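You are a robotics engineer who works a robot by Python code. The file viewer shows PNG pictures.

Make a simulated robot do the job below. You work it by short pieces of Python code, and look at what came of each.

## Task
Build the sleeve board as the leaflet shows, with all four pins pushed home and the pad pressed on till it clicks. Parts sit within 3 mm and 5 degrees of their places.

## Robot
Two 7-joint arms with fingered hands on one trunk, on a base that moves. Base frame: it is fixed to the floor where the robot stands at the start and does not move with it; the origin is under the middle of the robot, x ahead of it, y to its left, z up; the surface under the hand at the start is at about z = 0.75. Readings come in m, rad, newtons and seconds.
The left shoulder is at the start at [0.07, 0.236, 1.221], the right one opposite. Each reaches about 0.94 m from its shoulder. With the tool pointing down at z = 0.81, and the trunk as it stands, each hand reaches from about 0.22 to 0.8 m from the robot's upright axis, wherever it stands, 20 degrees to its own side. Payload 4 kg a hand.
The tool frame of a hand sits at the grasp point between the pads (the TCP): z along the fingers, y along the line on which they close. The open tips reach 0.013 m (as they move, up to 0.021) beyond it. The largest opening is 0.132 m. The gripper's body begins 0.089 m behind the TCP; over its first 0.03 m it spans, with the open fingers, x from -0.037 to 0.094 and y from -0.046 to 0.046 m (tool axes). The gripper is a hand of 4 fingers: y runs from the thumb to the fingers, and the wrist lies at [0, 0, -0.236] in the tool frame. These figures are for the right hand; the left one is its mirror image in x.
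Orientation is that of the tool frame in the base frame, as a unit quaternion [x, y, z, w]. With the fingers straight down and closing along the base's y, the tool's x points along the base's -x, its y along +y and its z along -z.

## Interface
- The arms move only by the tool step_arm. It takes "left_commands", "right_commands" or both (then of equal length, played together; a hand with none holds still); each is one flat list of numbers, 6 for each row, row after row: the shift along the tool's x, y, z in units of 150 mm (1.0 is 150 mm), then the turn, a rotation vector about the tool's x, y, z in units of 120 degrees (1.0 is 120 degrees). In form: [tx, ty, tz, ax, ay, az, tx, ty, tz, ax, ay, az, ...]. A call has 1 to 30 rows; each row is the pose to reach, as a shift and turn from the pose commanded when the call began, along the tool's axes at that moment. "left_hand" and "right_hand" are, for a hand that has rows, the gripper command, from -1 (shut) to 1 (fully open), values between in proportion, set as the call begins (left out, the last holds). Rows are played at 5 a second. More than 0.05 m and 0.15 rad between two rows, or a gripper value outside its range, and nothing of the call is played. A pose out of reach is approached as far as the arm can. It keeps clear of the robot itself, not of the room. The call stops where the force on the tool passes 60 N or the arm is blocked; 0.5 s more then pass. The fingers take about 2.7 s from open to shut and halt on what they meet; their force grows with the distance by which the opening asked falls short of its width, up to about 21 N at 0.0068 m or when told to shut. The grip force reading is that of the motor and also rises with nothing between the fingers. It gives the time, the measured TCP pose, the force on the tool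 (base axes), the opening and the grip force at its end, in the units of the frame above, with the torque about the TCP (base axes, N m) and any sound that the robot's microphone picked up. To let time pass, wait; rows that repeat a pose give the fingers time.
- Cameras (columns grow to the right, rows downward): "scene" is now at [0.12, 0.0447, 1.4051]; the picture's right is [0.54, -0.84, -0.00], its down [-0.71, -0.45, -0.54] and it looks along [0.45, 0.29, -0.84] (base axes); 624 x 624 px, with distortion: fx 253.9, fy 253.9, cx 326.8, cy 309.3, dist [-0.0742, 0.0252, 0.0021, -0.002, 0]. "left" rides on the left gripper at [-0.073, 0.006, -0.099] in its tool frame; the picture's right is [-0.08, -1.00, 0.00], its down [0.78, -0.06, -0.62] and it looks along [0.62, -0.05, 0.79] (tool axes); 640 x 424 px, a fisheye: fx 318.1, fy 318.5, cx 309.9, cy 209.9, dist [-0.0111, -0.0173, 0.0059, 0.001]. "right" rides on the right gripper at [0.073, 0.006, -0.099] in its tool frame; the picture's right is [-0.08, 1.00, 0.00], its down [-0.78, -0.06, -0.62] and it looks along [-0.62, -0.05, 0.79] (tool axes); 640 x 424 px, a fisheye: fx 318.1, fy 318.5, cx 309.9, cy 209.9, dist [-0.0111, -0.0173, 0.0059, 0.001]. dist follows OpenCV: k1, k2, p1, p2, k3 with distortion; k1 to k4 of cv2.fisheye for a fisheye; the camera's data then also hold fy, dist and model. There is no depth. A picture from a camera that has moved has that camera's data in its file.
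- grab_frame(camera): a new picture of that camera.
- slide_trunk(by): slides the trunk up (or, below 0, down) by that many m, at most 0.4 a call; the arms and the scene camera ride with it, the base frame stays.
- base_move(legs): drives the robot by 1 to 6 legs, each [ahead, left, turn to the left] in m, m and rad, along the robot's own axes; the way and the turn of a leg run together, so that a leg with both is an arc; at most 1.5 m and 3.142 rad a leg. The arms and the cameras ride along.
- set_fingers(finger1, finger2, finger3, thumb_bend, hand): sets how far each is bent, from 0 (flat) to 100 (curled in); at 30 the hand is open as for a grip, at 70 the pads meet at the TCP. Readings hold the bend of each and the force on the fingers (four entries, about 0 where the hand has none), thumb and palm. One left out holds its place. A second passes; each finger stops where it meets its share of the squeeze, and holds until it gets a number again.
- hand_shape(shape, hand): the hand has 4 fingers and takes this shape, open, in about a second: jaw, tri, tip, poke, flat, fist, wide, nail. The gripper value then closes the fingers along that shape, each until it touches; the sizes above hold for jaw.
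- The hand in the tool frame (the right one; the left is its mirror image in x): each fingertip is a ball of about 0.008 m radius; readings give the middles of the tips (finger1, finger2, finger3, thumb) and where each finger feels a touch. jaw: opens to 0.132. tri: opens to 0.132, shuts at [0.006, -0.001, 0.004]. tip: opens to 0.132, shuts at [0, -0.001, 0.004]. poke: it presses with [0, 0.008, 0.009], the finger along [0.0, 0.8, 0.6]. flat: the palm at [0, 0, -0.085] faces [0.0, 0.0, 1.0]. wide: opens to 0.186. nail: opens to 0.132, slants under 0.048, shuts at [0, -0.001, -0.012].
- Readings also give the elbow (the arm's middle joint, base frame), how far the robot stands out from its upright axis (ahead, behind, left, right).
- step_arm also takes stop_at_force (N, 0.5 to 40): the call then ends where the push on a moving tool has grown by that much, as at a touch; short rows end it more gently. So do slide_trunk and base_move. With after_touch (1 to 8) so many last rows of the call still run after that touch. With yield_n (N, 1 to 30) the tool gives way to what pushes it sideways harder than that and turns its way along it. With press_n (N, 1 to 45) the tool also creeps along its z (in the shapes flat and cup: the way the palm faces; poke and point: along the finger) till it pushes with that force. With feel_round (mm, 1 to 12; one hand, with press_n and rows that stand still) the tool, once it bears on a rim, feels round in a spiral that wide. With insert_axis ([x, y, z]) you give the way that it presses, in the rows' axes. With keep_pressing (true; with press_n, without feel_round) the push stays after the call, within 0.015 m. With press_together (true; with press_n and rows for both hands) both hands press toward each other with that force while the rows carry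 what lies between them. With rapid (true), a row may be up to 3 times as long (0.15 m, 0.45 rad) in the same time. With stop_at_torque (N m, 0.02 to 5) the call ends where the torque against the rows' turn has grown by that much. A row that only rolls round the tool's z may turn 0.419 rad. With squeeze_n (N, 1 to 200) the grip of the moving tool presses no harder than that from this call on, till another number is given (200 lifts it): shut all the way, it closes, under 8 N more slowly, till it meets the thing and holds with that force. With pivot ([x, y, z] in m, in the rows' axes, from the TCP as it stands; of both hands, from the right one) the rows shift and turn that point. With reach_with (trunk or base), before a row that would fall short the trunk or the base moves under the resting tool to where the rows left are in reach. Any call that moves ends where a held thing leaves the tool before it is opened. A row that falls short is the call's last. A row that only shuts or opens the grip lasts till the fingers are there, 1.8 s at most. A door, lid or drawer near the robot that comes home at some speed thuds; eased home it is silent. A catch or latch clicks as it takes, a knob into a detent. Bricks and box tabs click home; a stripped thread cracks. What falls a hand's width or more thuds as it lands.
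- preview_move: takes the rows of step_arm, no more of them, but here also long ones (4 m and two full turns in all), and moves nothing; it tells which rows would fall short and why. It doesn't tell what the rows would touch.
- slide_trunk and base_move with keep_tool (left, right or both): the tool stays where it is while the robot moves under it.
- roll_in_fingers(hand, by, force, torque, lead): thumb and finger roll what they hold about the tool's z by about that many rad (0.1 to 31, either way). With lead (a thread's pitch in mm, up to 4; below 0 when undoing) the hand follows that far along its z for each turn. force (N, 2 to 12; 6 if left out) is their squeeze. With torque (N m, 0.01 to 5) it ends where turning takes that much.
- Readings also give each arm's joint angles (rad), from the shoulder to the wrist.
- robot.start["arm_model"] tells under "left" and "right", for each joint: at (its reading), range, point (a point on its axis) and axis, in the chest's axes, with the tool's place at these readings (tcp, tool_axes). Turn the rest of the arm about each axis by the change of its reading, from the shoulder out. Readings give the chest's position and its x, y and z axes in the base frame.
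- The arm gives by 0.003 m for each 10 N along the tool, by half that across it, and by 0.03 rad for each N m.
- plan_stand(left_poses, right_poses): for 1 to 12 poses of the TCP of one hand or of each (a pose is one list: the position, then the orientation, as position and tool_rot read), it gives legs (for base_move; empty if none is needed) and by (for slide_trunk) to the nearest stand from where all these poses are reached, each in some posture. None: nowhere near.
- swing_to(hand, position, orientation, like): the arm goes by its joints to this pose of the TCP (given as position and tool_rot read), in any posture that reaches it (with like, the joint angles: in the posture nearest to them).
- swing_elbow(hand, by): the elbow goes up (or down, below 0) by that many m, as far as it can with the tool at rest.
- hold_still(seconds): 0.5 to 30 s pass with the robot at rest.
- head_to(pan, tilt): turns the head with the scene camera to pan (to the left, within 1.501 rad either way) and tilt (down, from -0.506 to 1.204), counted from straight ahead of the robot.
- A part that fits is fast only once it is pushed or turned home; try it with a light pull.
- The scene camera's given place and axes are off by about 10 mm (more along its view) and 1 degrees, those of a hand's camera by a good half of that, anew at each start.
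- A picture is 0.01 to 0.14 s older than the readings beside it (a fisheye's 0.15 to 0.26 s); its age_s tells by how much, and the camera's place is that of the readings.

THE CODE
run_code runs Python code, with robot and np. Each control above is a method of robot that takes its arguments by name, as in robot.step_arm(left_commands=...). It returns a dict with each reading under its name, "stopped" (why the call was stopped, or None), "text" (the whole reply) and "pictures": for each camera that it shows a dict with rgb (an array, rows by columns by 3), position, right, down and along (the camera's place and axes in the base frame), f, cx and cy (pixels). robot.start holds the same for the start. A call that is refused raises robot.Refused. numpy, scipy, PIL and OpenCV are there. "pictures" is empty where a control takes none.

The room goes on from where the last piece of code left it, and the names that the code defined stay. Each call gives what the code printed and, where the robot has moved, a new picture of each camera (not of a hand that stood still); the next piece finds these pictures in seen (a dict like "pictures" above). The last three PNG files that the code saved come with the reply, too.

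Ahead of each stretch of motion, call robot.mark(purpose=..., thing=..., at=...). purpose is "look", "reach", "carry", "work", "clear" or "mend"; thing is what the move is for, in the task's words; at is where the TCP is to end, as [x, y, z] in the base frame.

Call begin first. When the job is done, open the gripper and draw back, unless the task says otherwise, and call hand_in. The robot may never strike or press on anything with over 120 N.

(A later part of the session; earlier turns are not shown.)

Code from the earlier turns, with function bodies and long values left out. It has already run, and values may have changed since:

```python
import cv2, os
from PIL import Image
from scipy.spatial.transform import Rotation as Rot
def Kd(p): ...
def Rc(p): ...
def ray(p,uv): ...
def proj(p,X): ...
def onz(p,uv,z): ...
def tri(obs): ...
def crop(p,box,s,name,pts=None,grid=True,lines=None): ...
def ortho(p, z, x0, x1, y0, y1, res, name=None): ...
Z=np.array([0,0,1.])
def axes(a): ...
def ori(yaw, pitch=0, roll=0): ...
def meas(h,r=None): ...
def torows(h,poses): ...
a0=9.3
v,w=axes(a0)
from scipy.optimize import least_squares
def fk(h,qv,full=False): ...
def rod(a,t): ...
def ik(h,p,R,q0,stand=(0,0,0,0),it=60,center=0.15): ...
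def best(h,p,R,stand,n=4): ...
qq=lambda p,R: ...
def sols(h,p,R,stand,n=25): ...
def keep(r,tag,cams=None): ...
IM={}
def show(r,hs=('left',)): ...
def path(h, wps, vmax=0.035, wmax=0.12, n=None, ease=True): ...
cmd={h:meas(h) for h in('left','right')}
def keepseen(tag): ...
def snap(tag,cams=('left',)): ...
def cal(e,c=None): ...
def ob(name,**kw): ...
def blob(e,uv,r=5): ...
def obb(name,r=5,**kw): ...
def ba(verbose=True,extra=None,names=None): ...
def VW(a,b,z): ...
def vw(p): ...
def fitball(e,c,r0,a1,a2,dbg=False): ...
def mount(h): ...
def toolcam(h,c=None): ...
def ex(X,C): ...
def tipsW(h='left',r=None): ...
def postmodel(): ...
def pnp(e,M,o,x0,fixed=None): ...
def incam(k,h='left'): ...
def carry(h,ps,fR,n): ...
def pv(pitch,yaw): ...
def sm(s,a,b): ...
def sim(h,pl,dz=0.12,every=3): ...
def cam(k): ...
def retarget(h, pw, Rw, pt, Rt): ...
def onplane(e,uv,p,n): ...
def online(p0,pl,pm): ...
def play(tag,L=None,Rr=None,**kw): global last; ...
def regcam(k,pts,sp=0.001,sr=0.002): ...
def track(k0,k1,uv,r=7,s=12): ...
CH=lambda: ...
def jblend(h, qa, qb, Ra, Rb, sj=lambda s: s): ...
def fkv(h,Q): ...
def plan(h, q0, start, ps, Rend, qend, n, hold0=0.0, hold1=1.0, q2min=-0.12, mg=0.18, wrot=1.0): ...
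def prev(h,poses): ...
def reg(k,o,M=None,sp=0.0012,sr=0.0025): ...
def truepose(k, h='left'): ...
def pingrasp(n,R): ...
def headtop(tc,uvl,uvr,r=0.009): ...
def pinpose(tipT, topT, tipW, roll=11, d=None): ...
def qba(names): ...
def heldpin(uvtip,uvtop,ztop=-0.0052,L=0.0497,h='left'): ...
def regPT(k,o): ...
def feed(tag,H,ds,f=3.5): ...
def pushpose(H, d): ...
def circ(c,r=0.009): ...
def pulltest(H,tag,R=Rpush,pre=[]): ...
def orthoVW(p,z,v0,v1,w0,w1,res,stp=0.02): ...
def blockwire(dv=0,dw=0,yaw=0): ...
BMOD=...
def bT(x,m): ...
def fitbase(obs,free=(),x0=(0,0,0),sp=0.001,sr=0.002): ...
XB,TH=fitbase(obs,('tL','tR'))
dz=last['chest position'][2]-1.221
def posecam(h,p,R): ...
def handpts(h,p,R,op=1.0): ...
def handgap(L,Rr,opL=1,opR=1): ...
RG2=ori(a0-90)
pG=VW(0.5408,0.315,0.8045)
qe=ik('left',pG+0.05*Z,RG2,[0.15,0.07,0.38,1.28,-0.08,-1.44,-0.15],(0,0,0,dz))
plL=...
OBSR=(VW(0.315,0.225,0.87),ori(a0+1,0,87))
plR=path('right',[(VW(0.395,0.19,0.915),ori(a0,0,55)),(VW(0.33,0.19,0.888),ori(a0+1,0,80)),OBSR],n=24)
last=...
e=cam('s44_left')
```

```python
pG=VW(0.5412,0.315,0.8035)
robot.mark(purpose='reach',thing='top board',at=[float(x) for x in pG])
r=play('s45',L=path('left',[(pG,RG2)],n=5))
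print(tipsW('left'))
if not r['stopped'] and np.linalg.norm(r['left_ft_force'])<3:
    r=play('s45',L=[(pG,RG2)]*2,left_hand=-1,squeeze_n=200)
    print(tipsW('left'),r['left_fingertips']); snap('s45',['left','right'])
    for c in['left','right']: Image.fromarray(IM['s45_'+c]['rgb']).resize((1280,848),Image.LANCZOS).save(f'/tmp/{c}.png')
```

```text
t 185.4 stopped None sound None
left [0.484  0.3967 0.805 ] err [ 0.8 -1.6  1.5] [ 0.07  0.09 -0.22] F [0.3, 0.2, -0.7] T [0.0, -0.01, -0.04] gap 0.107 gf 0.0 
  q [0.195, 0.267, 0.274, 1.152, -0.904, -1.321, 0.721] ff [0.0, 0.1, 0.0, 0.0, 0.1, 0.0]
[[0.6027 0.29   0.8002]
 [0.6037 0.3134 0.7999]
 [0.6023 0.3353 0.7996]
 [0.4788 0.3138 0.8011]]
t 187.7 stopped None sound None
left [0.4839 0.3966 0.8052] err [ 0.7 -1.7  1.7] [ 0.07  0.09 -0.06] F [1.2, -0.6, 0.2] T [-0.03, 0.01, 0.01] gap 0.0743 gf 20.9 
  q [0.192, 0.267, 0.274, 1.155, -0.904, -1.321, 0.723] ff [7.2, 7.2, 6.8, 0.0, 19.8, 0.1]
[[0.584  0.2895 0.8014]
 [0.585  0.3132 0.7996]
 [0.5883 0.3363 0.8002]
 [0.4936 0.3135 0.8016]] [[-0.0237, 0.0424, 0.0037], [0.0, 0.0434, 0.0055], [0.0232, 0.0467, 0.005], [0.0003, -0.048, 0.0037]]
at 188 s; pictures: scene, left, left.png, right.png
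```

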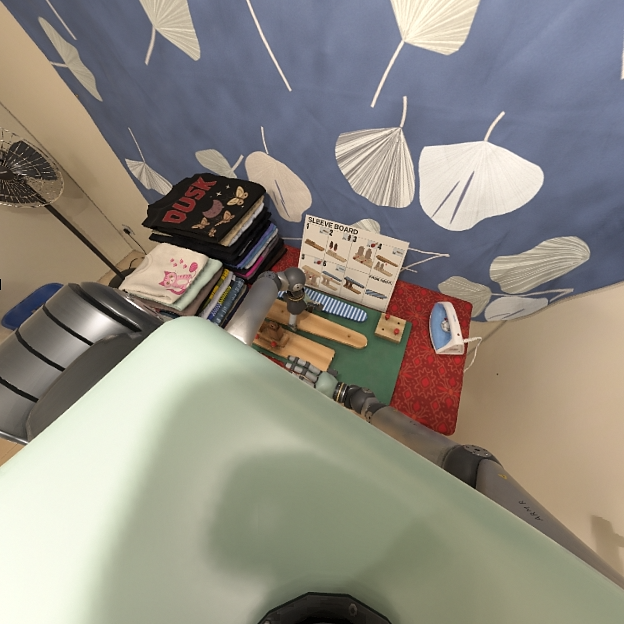

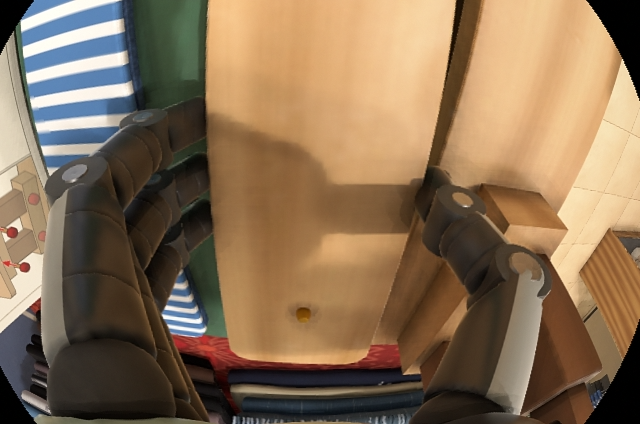

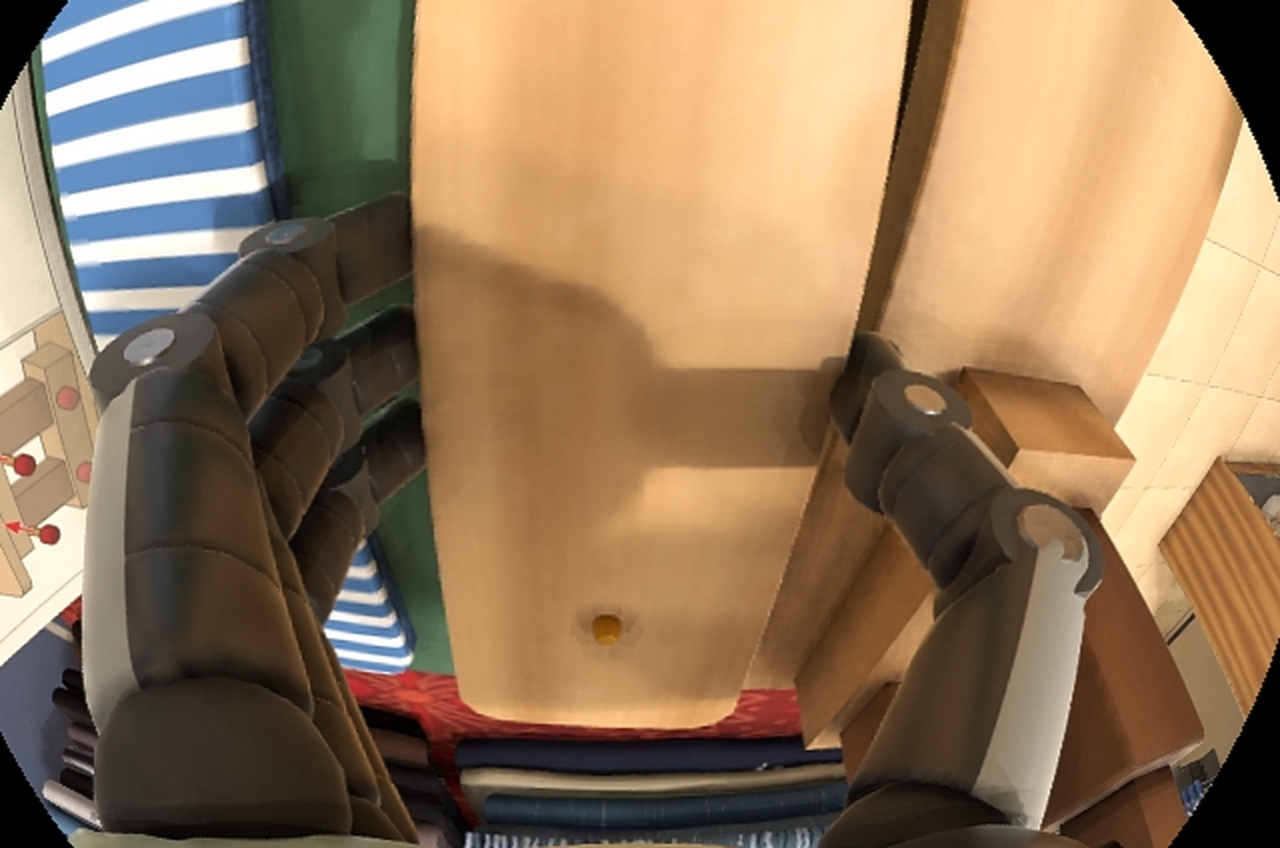

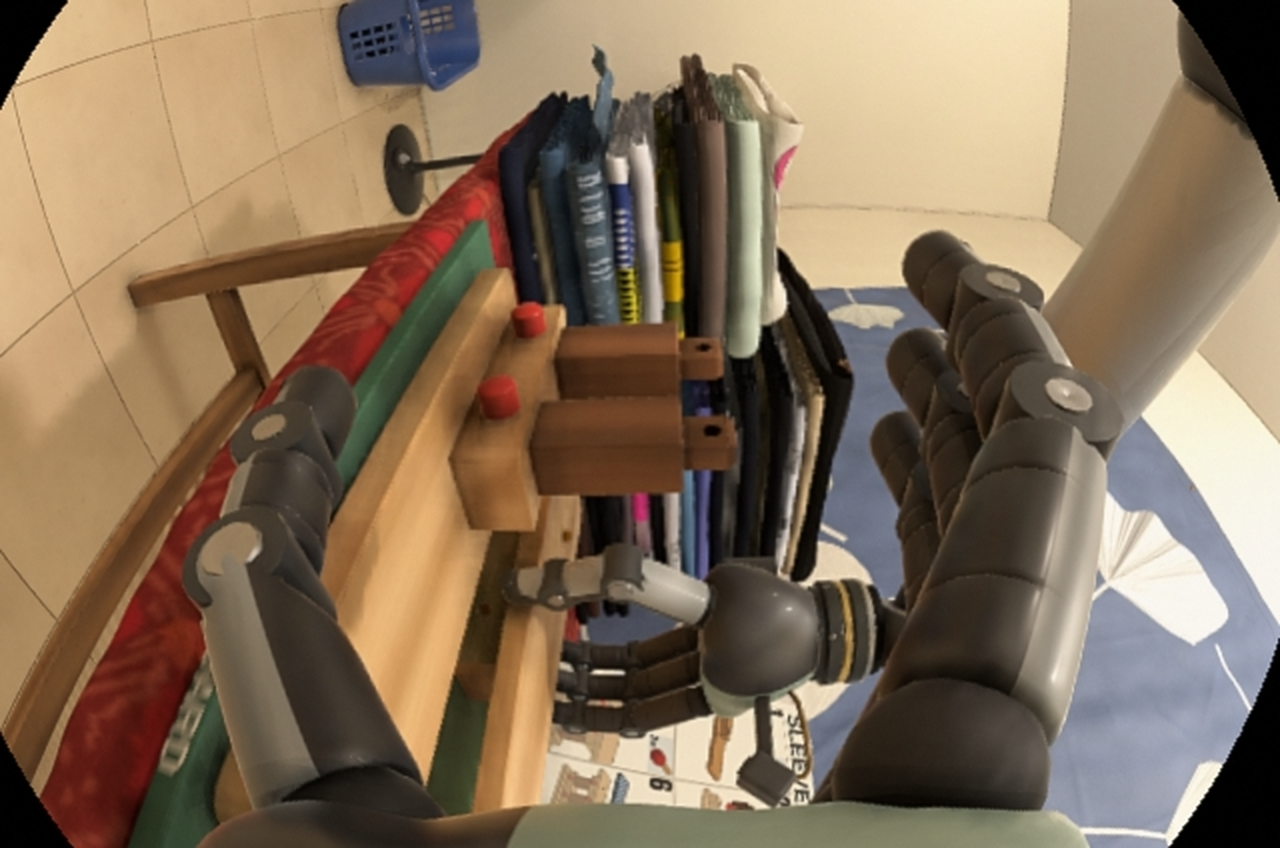

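```python
pw=VW(0.541,0.358,0.761); Rw=Rot.from_euler('z',0.15,degrees=True)
CB=VW(0.4325+XB[0],0.3938+XB[1],0); RBASE=Rot.from_euler('z',XB[2])
pT,RT_=retarget('left',pw,Rw,CB+0.918*Z,RBASE)
print(vw(pT))
wps=[(pG+VW(0,0,0.04),RG2),(pG+VW(-0.008,0.015,0.12),Rot.from_euler('z',-1,degrees=True)*RG2),(pG+VW(-0.03,0.033,0.162),RT_)]
pl=path('left',wps,vmax=0.02)
full=path('left',wps+[(pT,RT_),(pT-0.034*Z,RT_)],vmax=0.02)
if prev('left',full):
    robot.mark(purpose='carry',thing='top board',at=[float(x) for x in pT])
    r=play('s46',L=pl); snap('s46',['left','right'])
    for c in['left','right']: Image.fromarray(IM['s46_'+c]['rgb']).resize((1280,848),Image.LANCZOS).save(f'/tmp/{c}.png')
```

```text
[0.4369 0.3521 0.9605]
every row is in reach
t 190.3 stopped None sound None
left [0.4475 0.4254 0.967 ] err [-0.7 -0.6  1.5] [-0.08 -0.09  0.12] F [-0.3, -0.1, -3.4] T [0.05, 0.01, -0.02] gap 0.0743 gf 21.3 
  q [0.332, -0.148, 0.901, 1.728, -0.963, -1.998, 0.185] ff [7.1, 7.3, 6.6, 0.1, 20.9, 0.0]
at 190 s; pictures: scene, left, left.png, right.png
```

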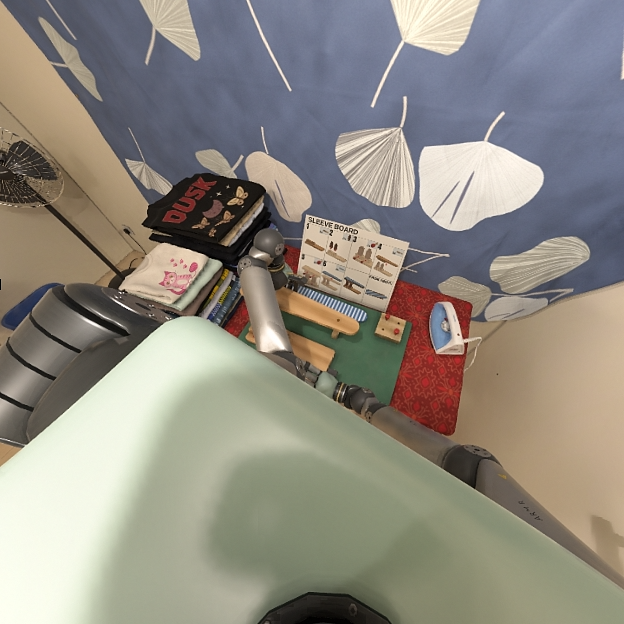

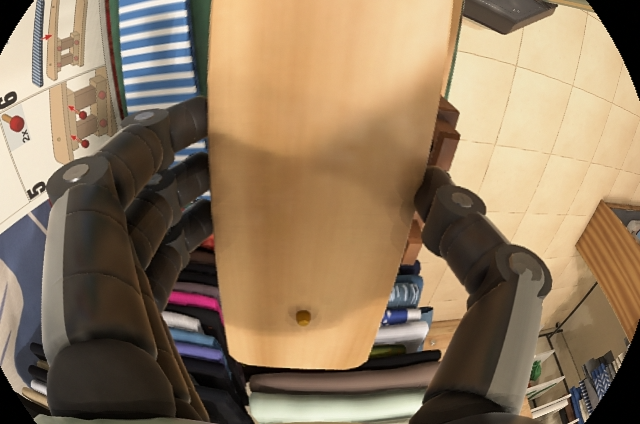

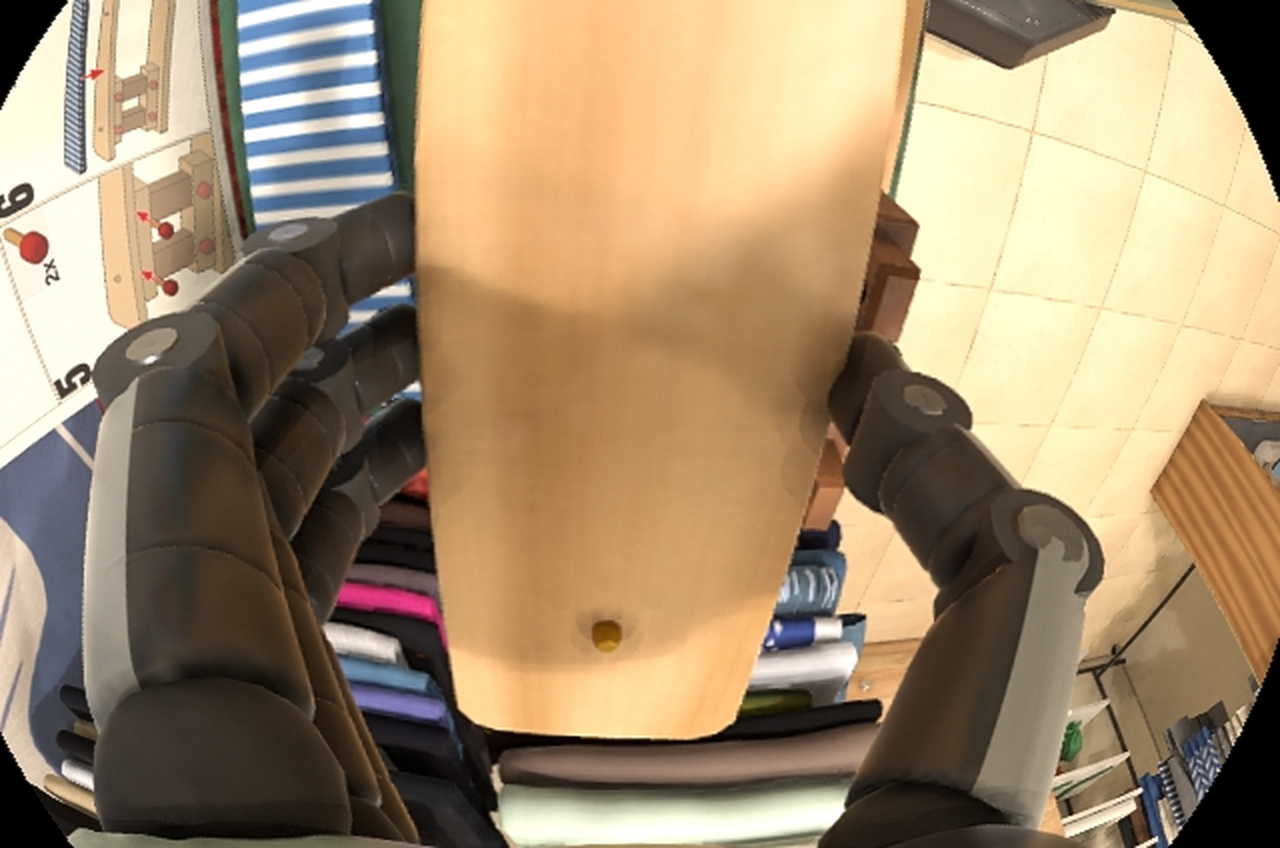

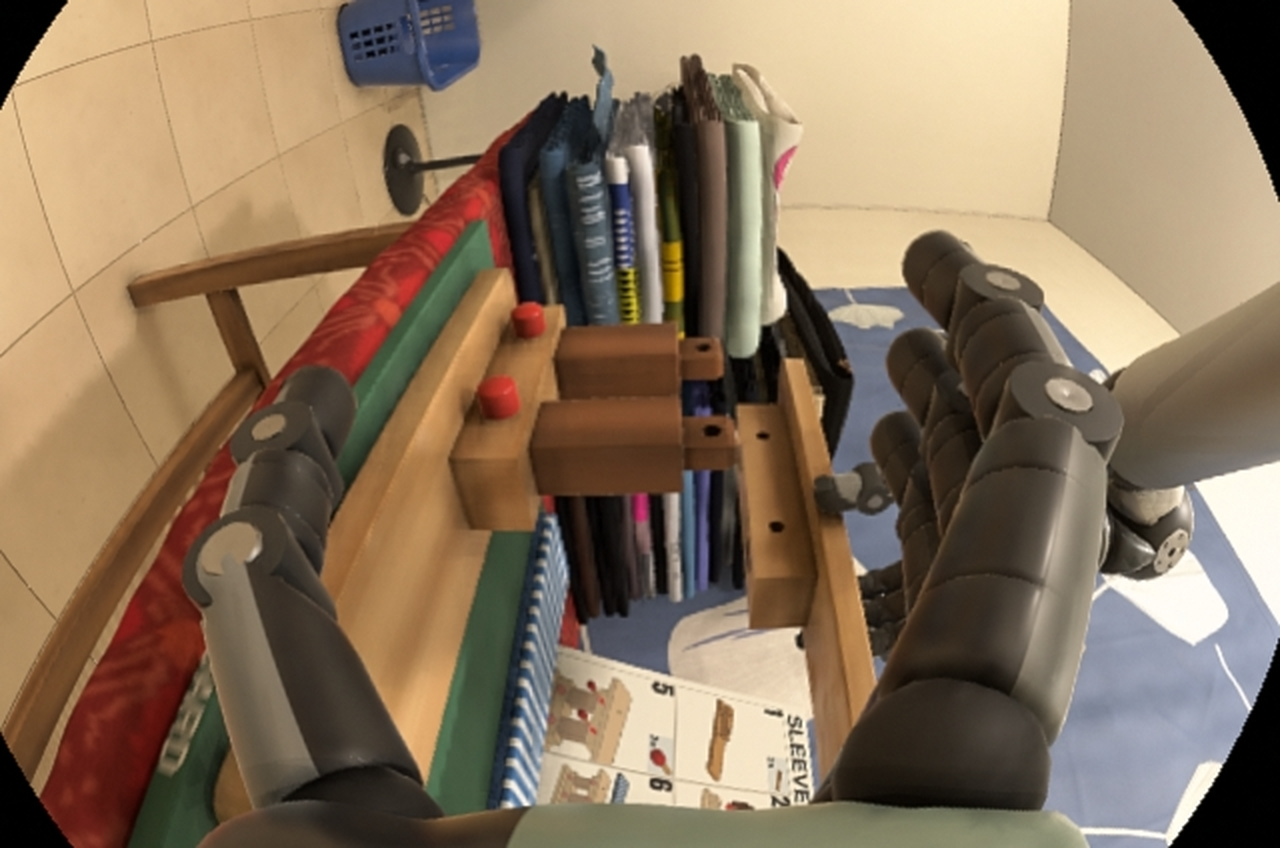

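```python
crop(cam('s46_right'),(330,160,450,330),7,'/tmp/a.png')
crop(cam('s46_right'),(215,140,345,275),8,'/tmp/b.png')
A=IM['s45_left']['rgb'][280:380,210:400]; B=IM['s46_left']['rgb'][280:380,210:400]
crop(IM['s45_left'],(215,290,395,380),6,'/tmp/c1.png'); crop(IM['s46_left'],(215,290,395,380),6,'/tmp/c2.png')
im=Image.new('RGB',(1080,1080)); im.paste(Image.open('/tmp/c1.png'),(0,0)); im.paste(Image.open('/tmp/c2.png'),(0,540)); im.save('/tmp/c.png')
os.utime('/tmp/a.png'); os.utime('/tmp/b.png'); os.remove('/tmp/c1.png'); os.remove('/tmp/c2.png')
```

```text
at 190 s; pictures: a.png, b.png, c.png
```

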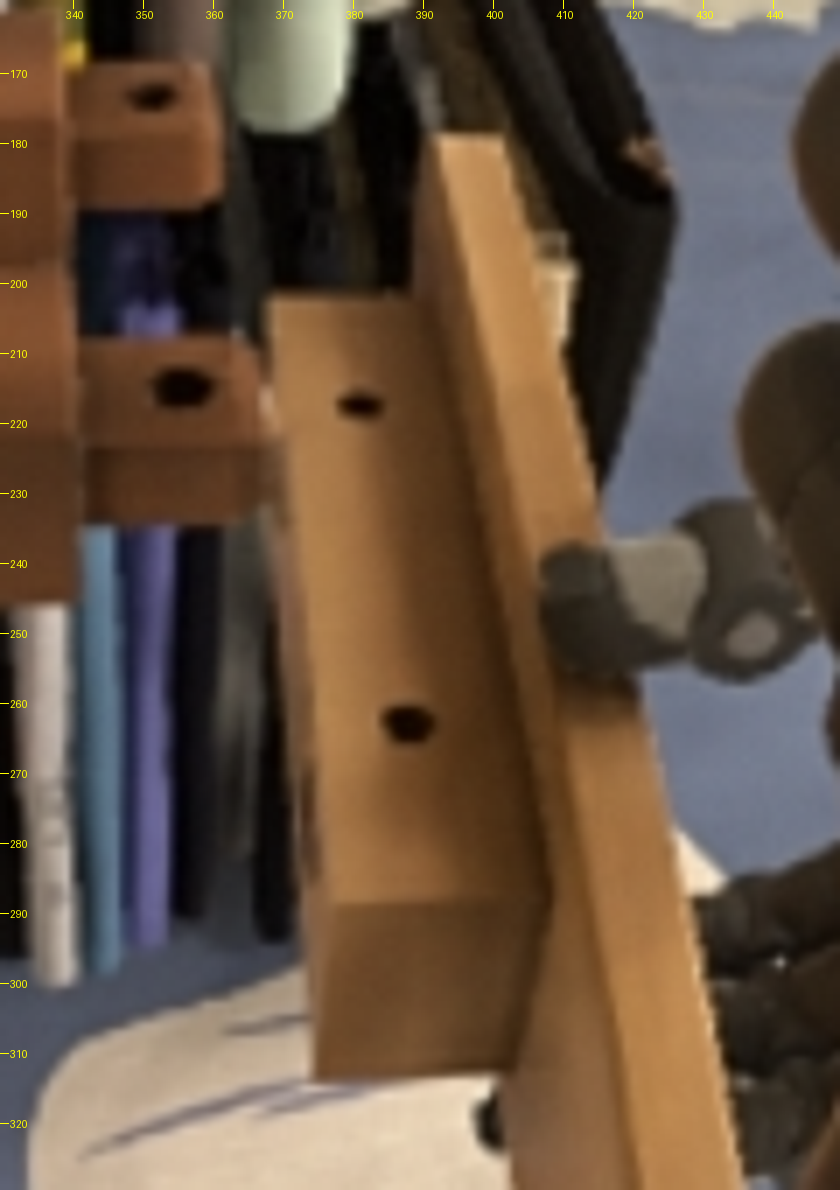

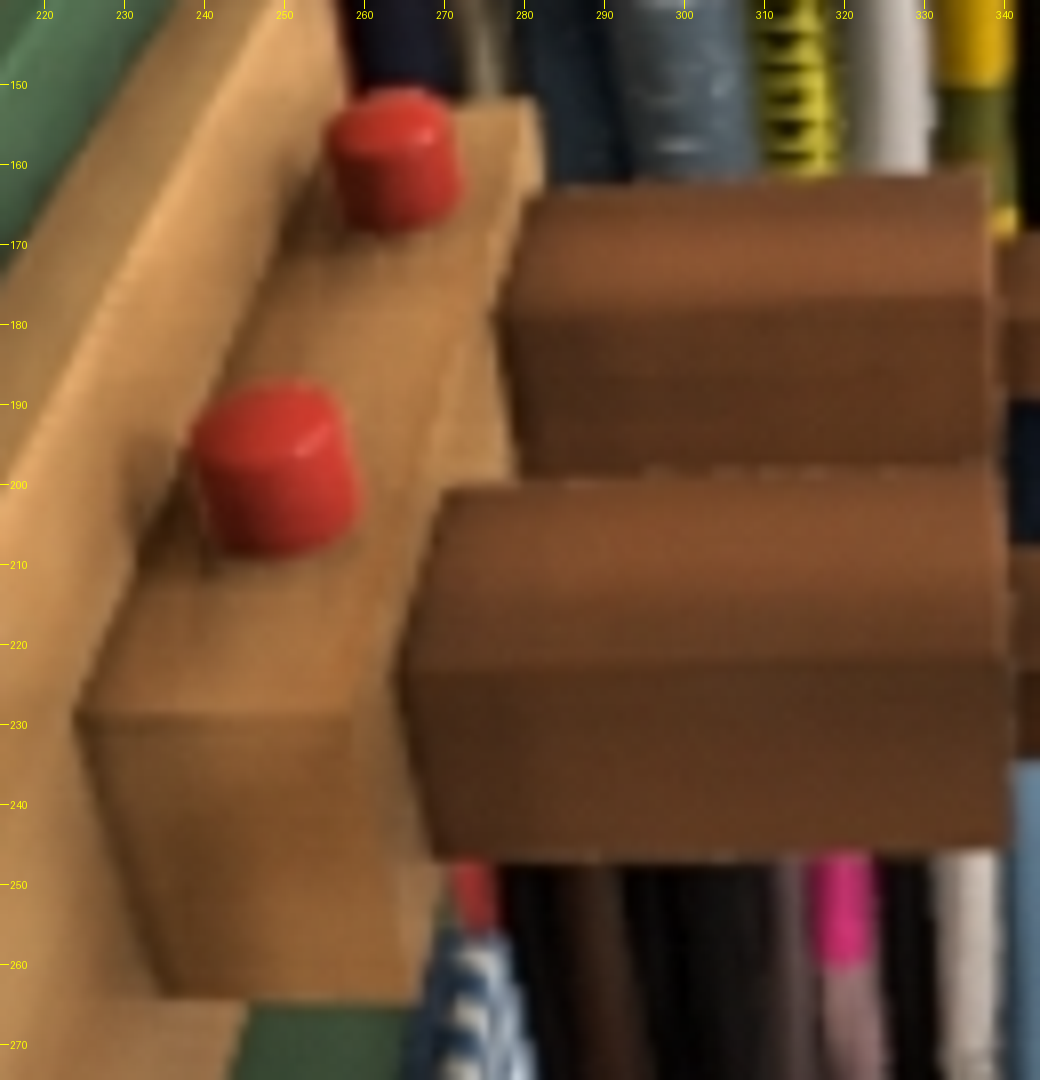

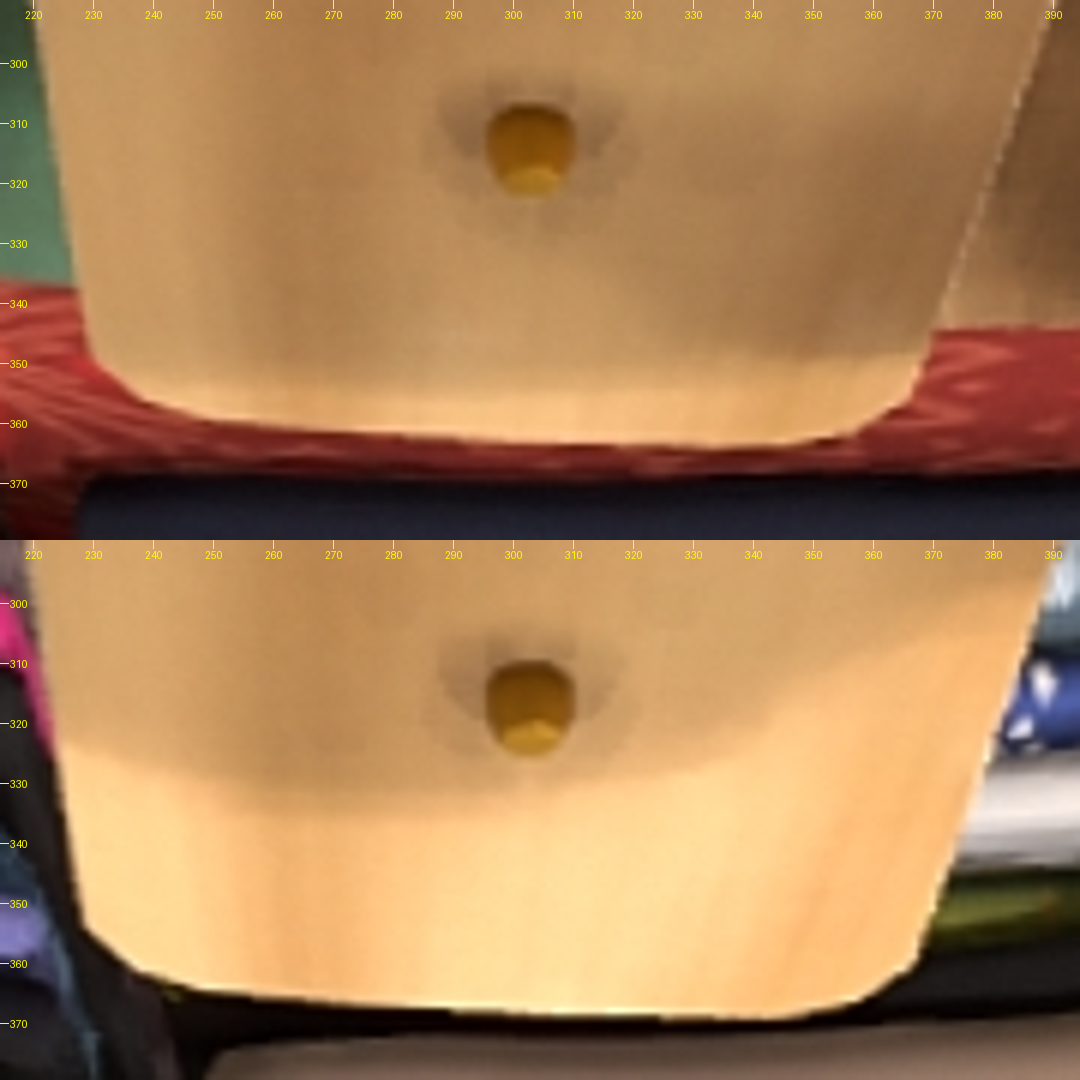

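```python
BMOD.update({'pL_FL':(-0.0145,0.06,0.814),'tL':(-0.007,0.04,0.898),'tR':(-0.007,-0.04,0.898)})
bW={n:bT(XB,m) for n,m in BMOD.items()}
oR=dict(bFR=(258.3,228.3),bFRb=(223.6,228.9),bBRb=(234.5,263.9),bBR=(266.6,264.5),bFL=(281,151.8),pR_FR=(263.4,224.2),pR_BR=(268.3,247),pR_FL=(270.4,200.5),pL_FR=(276.2,179.3),tL=(351,173.2),tR=(355.4,214.8))
eR=reg('s46_right',oR,{n:tuple(vw(x)) for n,x in bW.items()},sp=0.002,sr=0.004)
TM={'FRb':VW(-0.022,-0.075,0),'BRb':VW(0.022,-0.075,0),'FLb':VW(-0.022,0.075,0),'FRt':VW(-0.022,-0.075,0.032),'BRt':VW(0.022,-0.075,0.032),'hL':VW(-0.022,0.04,0.014),'hR':VW(-0.022,-0.04,0.014)}
oT=dict(FRb=(376.2,288.6),BRb=(374.3,313.8),FLb=(367.8,201.8),FRt=(407.6,287.8),BRt=(403,312.8),hL=(380.8,217.2),hR=(387.6,262.9))
def heldprior(c0,pw,Rw):
    dR=cmd['left'][1]*c0[1].inv(); return cmd['left'][0]+dR.apply(pw-c0[0]),dR*Rw
pr_,Rr0=heldprior((pG,RG2),pw,Rw)
def eul(R): 
    x=R.as_rotvec(); return np.round(np.degrees(vw(x)),2)
print('prior',vw(pr_),eul(Rr0))
pb_,Rb_=pnp(eR,TM,oT,(pr_,Rr0)); print('pnp',vw(pb_),eul(Rb_))
def fitheld(e,M,o,p0,R0,sp=0.0012,sr=np.radians([0.6,0.8,0.3])):
    ks=list(o); X=np.array([M[k] for k in ks]); U=np.array([o[k] for k in ks])
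    def f(x): return np.r_[((proj(e,(Rot.from_rotvec(VW(*x[3:]))*R0).apply(X)+p0+VW(*x[:3]))-U)/0.4).ravel(),x[:3]/sp,x[3:]/sr]
    s=least_squares(f,np.zeros(6),x_scale=0.001); sd=np.sqrt(np.diag(np.linalg.inv(s.jac.T@s.jac)))
    print('shift',np.round(s.x[:3]*1000,1),np.round(np.degrees(s.x[3:]),2),'sd',np.round(sd[:3]*1000,1),np.round(np.degrees(sd[3:]),2),'res',np.round(s.fun[:-6]*0.4,1))
    return p0+VW(*s.x[:3]),Rot.from_rotvec(VW(*s.x[3:]))*R0
tilt=Rot.from_rotvec(np.radians(2.2)*v); piv=cmd['left'][0]-0.0035*Z
pr2=piv+tilt.apply(pr_-piv)-0.001*Z; Rr2=tilt*Rr0
pb_,Rb_=fitheld(eR,TM,oT,pr2,Rr2); print('fit',vw(pb_),eul(Rb_))
```

```text
D [-1.5 -0.6 -0.7 -5.   0.5  2.5] res [ 0.1 -0.3  0.  -0.2  0.4  0.3  0.3 -0.1  0.6  0.4 -0.5 -0.1 -0.2  0.8 -0.4 -1.  -0.4  0.1  0.1  0.3 -0.1  0. ]
prior [0.5127 0.391  0.923 ] [ 0.    0.   -2.05]
rms 0.22 sd mm/deg [1.3 1.8 0.4] [0.3 0.6 0.4]
pnp [0.5167 0.3905 0.9204] [ 1.52 -1.09 -1.26]
shift [ 3.1 -2.9 -3.4] [-0.56 -0.9   0.38] sd [0.7 0.7 0.3] [0.18 0.42 0.21] res [ 0.1 -0.1 -0.3  0.2  0.4 -0.1  0.4 -0.6 -0.1  0.   0.2  0.1 -0.3  0. ]
fit [0.5157 0.3896 0.9203] [ 1.66 -0.86 -1.65]
at 190 s; pictures: none, as the robot has not moved
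```

```python
Rb2=Rot.from_rotvec(np.radians(VW(1.75,-0.5,-1.7))); pb2=VW(0.515,0.390,0.9203)
pT,RT_=retarget('left',pb2,Rb2,CB+0.917*Z,RBASE)
print(vw(pT),eul(RT_*RG2.inv()))
p0=cmd['left'][0]
pl=path('left',[((p0+pT)/2+0.003*Z,RT_),(pT,RT_)],vmax=0.018)
if prev('left',pl+[(pT-0.033*Z,RT_)]):
    robot.mark(purpose='carry',thing='top board',at=[float(x) for x in pT])
    r=play('s47',L=pl); snap('s47',['left','right'])
    crop(cam('s47_right'),(320,135,440,280),8,'/tmp/a.png')
```

```text
[0.4347 0.3545 0.9635] [-1.75  0.5  -2.55]
every row is in reach
t 193.3 stopped None sound None
left [0.3721 0.4195 0.9652] err [ 0.4 -0.6  1.7] [ 0.08  0.05 -0.1 ] F [-0.1, 0.0, -3.7] T [0.07, -0.01, -0.03] gap 0.0743 gf 20.7 
  q [-0.016, -0.094, 0.634, 1.993, -0.122, -1.946, -0.405] ff [7.1, 7.2, 6.6, 0.0, 20.9, 0.0]
at 193 s; pictures: scene, left, a.png
```

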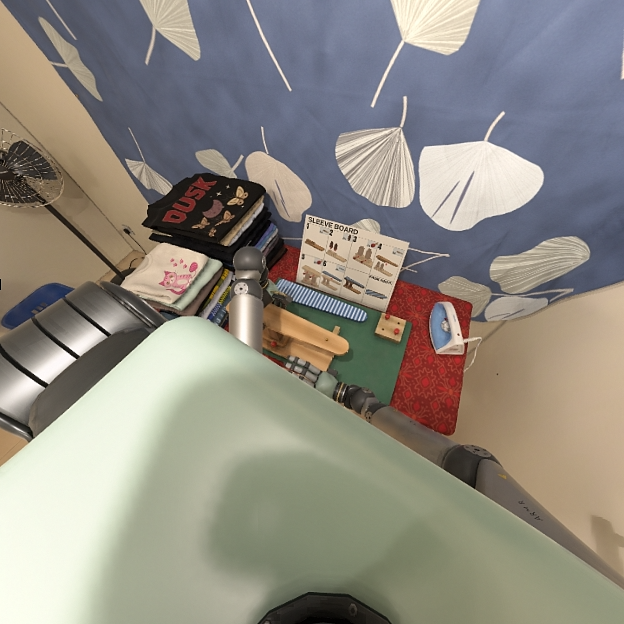

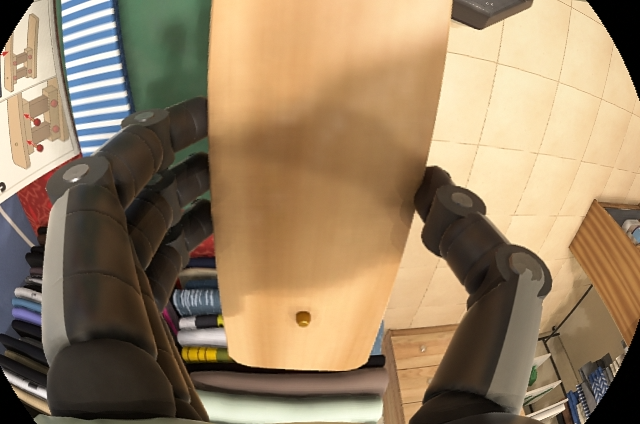

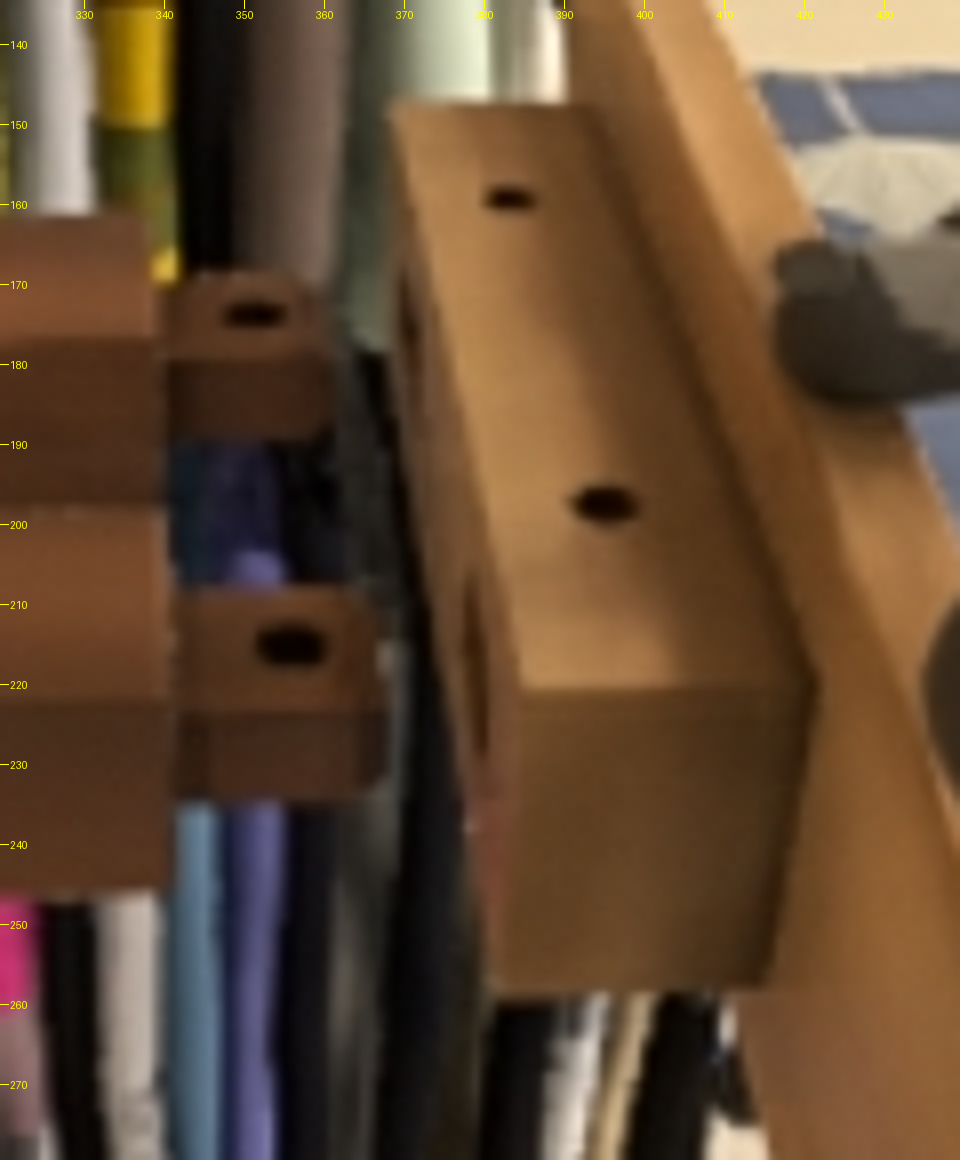

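```python
oT=dict(FRb=(384.4,220.5),BRb=(380.8,259.0),FLb=(368.2,147.2),FRt=(421.6,219.6),BRt=(415,257.6),hL=(383.1,159.1),hR=(395.0,197.4))
pb_,Rb_=pnp(eR,TM,oT,(CB+0.917*Z,RBASE)); print('pnp',vw(pb_-CB),eul(Rb_*RBASE.inv()))
pb_,Rb_=fitheld(eR,TM,oT,CB+0.917*Z,RBASE,sp=0.002); print('fit',vw(pb_-CB),eul(Rb_*RBASE.inv()))
# base by the same free method
pbb,Rbb=pnp(eR,{n:VW(*m) -0.884*Z for n,m in BMOD.items()},oR,(CB+0.884*Z,RBASE)); print(vw(pbb-CB),eul(Rbb*RBASE.inv()))
for s_,n in((1,'L'),(-1,'R')):
    print(n,'mortise - tenon',np.round(vw(pb_+Rb_.apply(VW(0,0.04*s_,0))-bT(XB,(0,0.04*s_,0.91)))*1000,1))
e2=dict(eR); e2['rgb']=IM['s47_right']['rgb']
def rect(a,b,z,bw,T): return [T((s*a,bw+t*b,z)) for s,t in[(-1,-1),(-1,1),(1,1),(1,-1),(-1,-1)]]
L_=[rect(0.0073,0.01285,0,bw,lambda m:pb_+Rb_.apply(VW(*m))) for bw in(-.04,.04)]+[rect(0.007,0.01215,z,bw,lambda m:bT(XB,m)) for bw in(-.04,.04) for z in(0.884,0.908)]
crop(e2,(330,150,410,250),11,'/tmp/a.png',lines=L_)
```

```text
rms 0.16 sd mm/deg [0.8 1.6 0.4] [0.3 0.5 0.3]
pnp [-0.0022  0.0011  0.9207] [ 0.35  0.39 -0.68]
shift [-1.9  1.7  3.8] [ 0.28  0.3  -0.43] sd [0.7 0.9 0.3] [0.17 0.36 0.19] res [ 0.2  0.2  0.3 -0.  -0.1 -0.4 -0.1  0.1 -0.2  0.   0.1  0.  -0.4 -0. ]
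fit [-0.0019  0.0017  0.9208] [ 0.28  0.3  -0.43]
rms 0.38 sd mm/deg [0.5 0.9 0.3] [0.3 0.3 0.3]
[0.0002 0.0004 0.8839] [-0.03  0.13  0.28]
L mortise - tenon [-1.6  1.7 11. ]
R mortise - tenon [-2.2  1.7 10.6]
at 193 s; pictures: a.png
```

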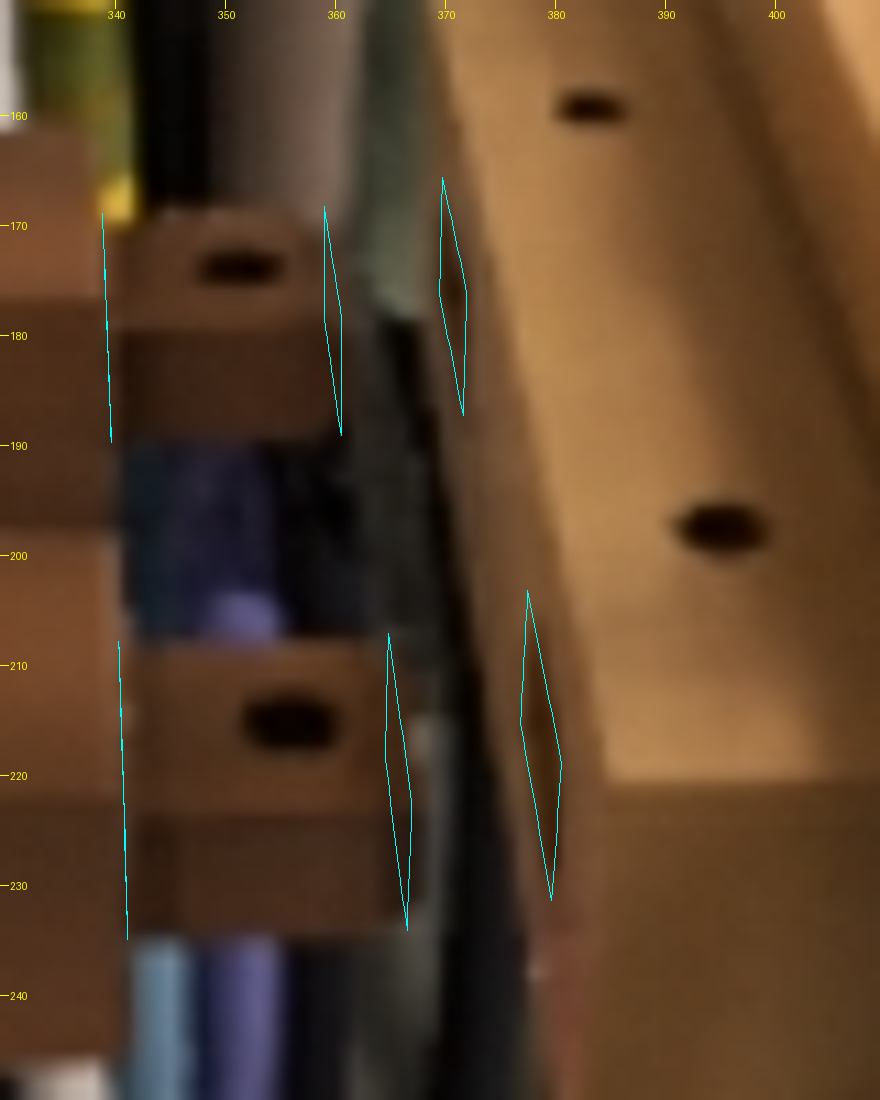

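```python
pbx=CB+VW(-0.0021,0.0013,0.9208); Rbx=Rot.from_rotvec(np.radians(VW(0.3,0.3,-0.6)))*RBASE
pS_,RS2=retarget('left',pbx,Rbx,CB+0.884*Z,RBASE)
pl=[(pS_+d*Z,RS2) for d in(0.034,0.030,0.027,0.023,0.018,0.013,0.008,0.003,-0.002)]
robot.mark(purpose='carry',thing='top board',at=[float(x) for x in pS_])
r=play('s48',L=pl,stop_at_force=5); print('above seat',(meas('left')[0]-pS_)[2]); snap('s48',['left','right'])
crop(cam('s48_right'),(300,135,440,280),7,'/tmp/a.png')
```

```text
t 195.5 stopped None sound None
left [0.3744 0.4184 0.9284] err [ 0.2 -1.   3.5] [-0.05 -0.02 -0.12] F [0.4, 0.2, 0.0] T [0.08, -0.06, 0.0] gap 0.0743 gf 20.9 
  q [-0.033, -0.101, 0.634, 1.906, -0.119, -1.841, -0.398] ff [7.1, 7.1, 6.9, 0.0, 21.0, 0.1]
above seat 0.001499633321529359
at 195 s; pictures: scene, left, a.png
```

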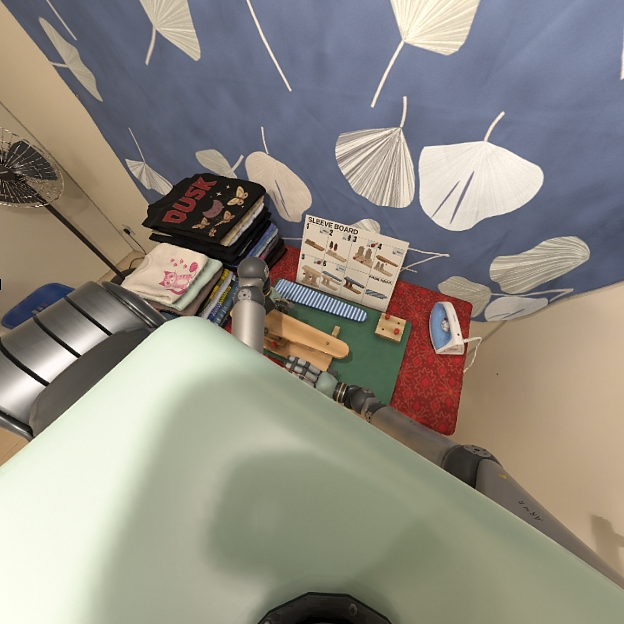

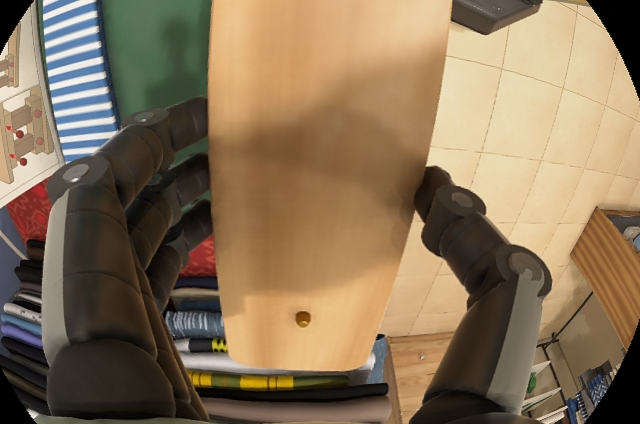

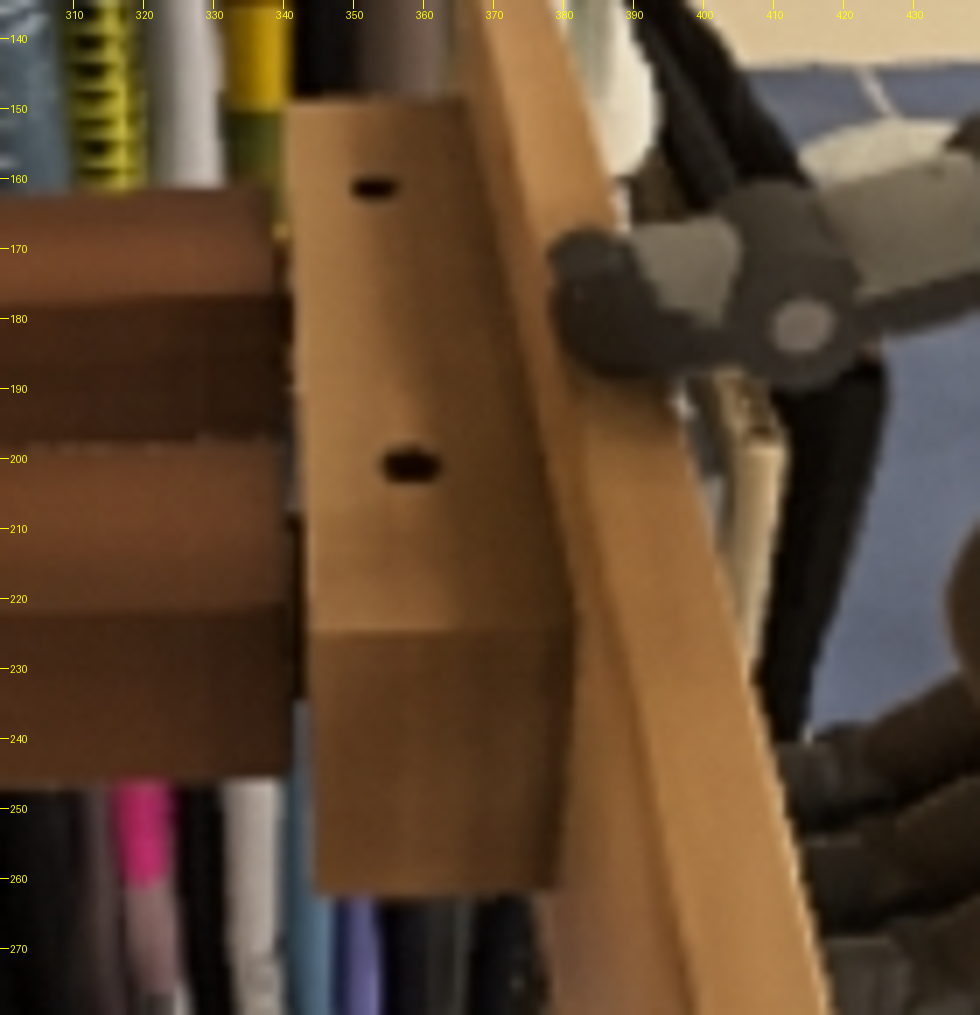

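```python
robot.mark(purpose='work',thing='top board',at=[float(x) for x in pS_])
ax_=cmd['left'][1].inv().apply(-Z)
r=play('s49',L=[cmd['left']]*6,press_n=12,insert_axis=[float(x) for x in ax_]); print('above seat',(meas('left')[0]-pS_)[2]); snap('s49',['left','right'])
crop(cam('s49_right'),(300,135,440,280),7,'/tmp/a.png')
```

```text
t 196.8 stopped None sound None
left [0.3745 0.4186 0.9279] err [0. 0. 0.] [ 0.03 -0.09  0.04] F [-1.1, -0.1, 6.7] T [0.04, -0.06, 0.02] gap 0.0736 gf 21.2 
  q [-0.031, -0.101, 0.637, 1.902, -0.119, -1.838, -0.4] ff [6.8, 7.0, 7.0, 0.1, 21.5, 0.0]
above seat 0.000999633321529303
at 197 s; pictures: scene, a.png
```

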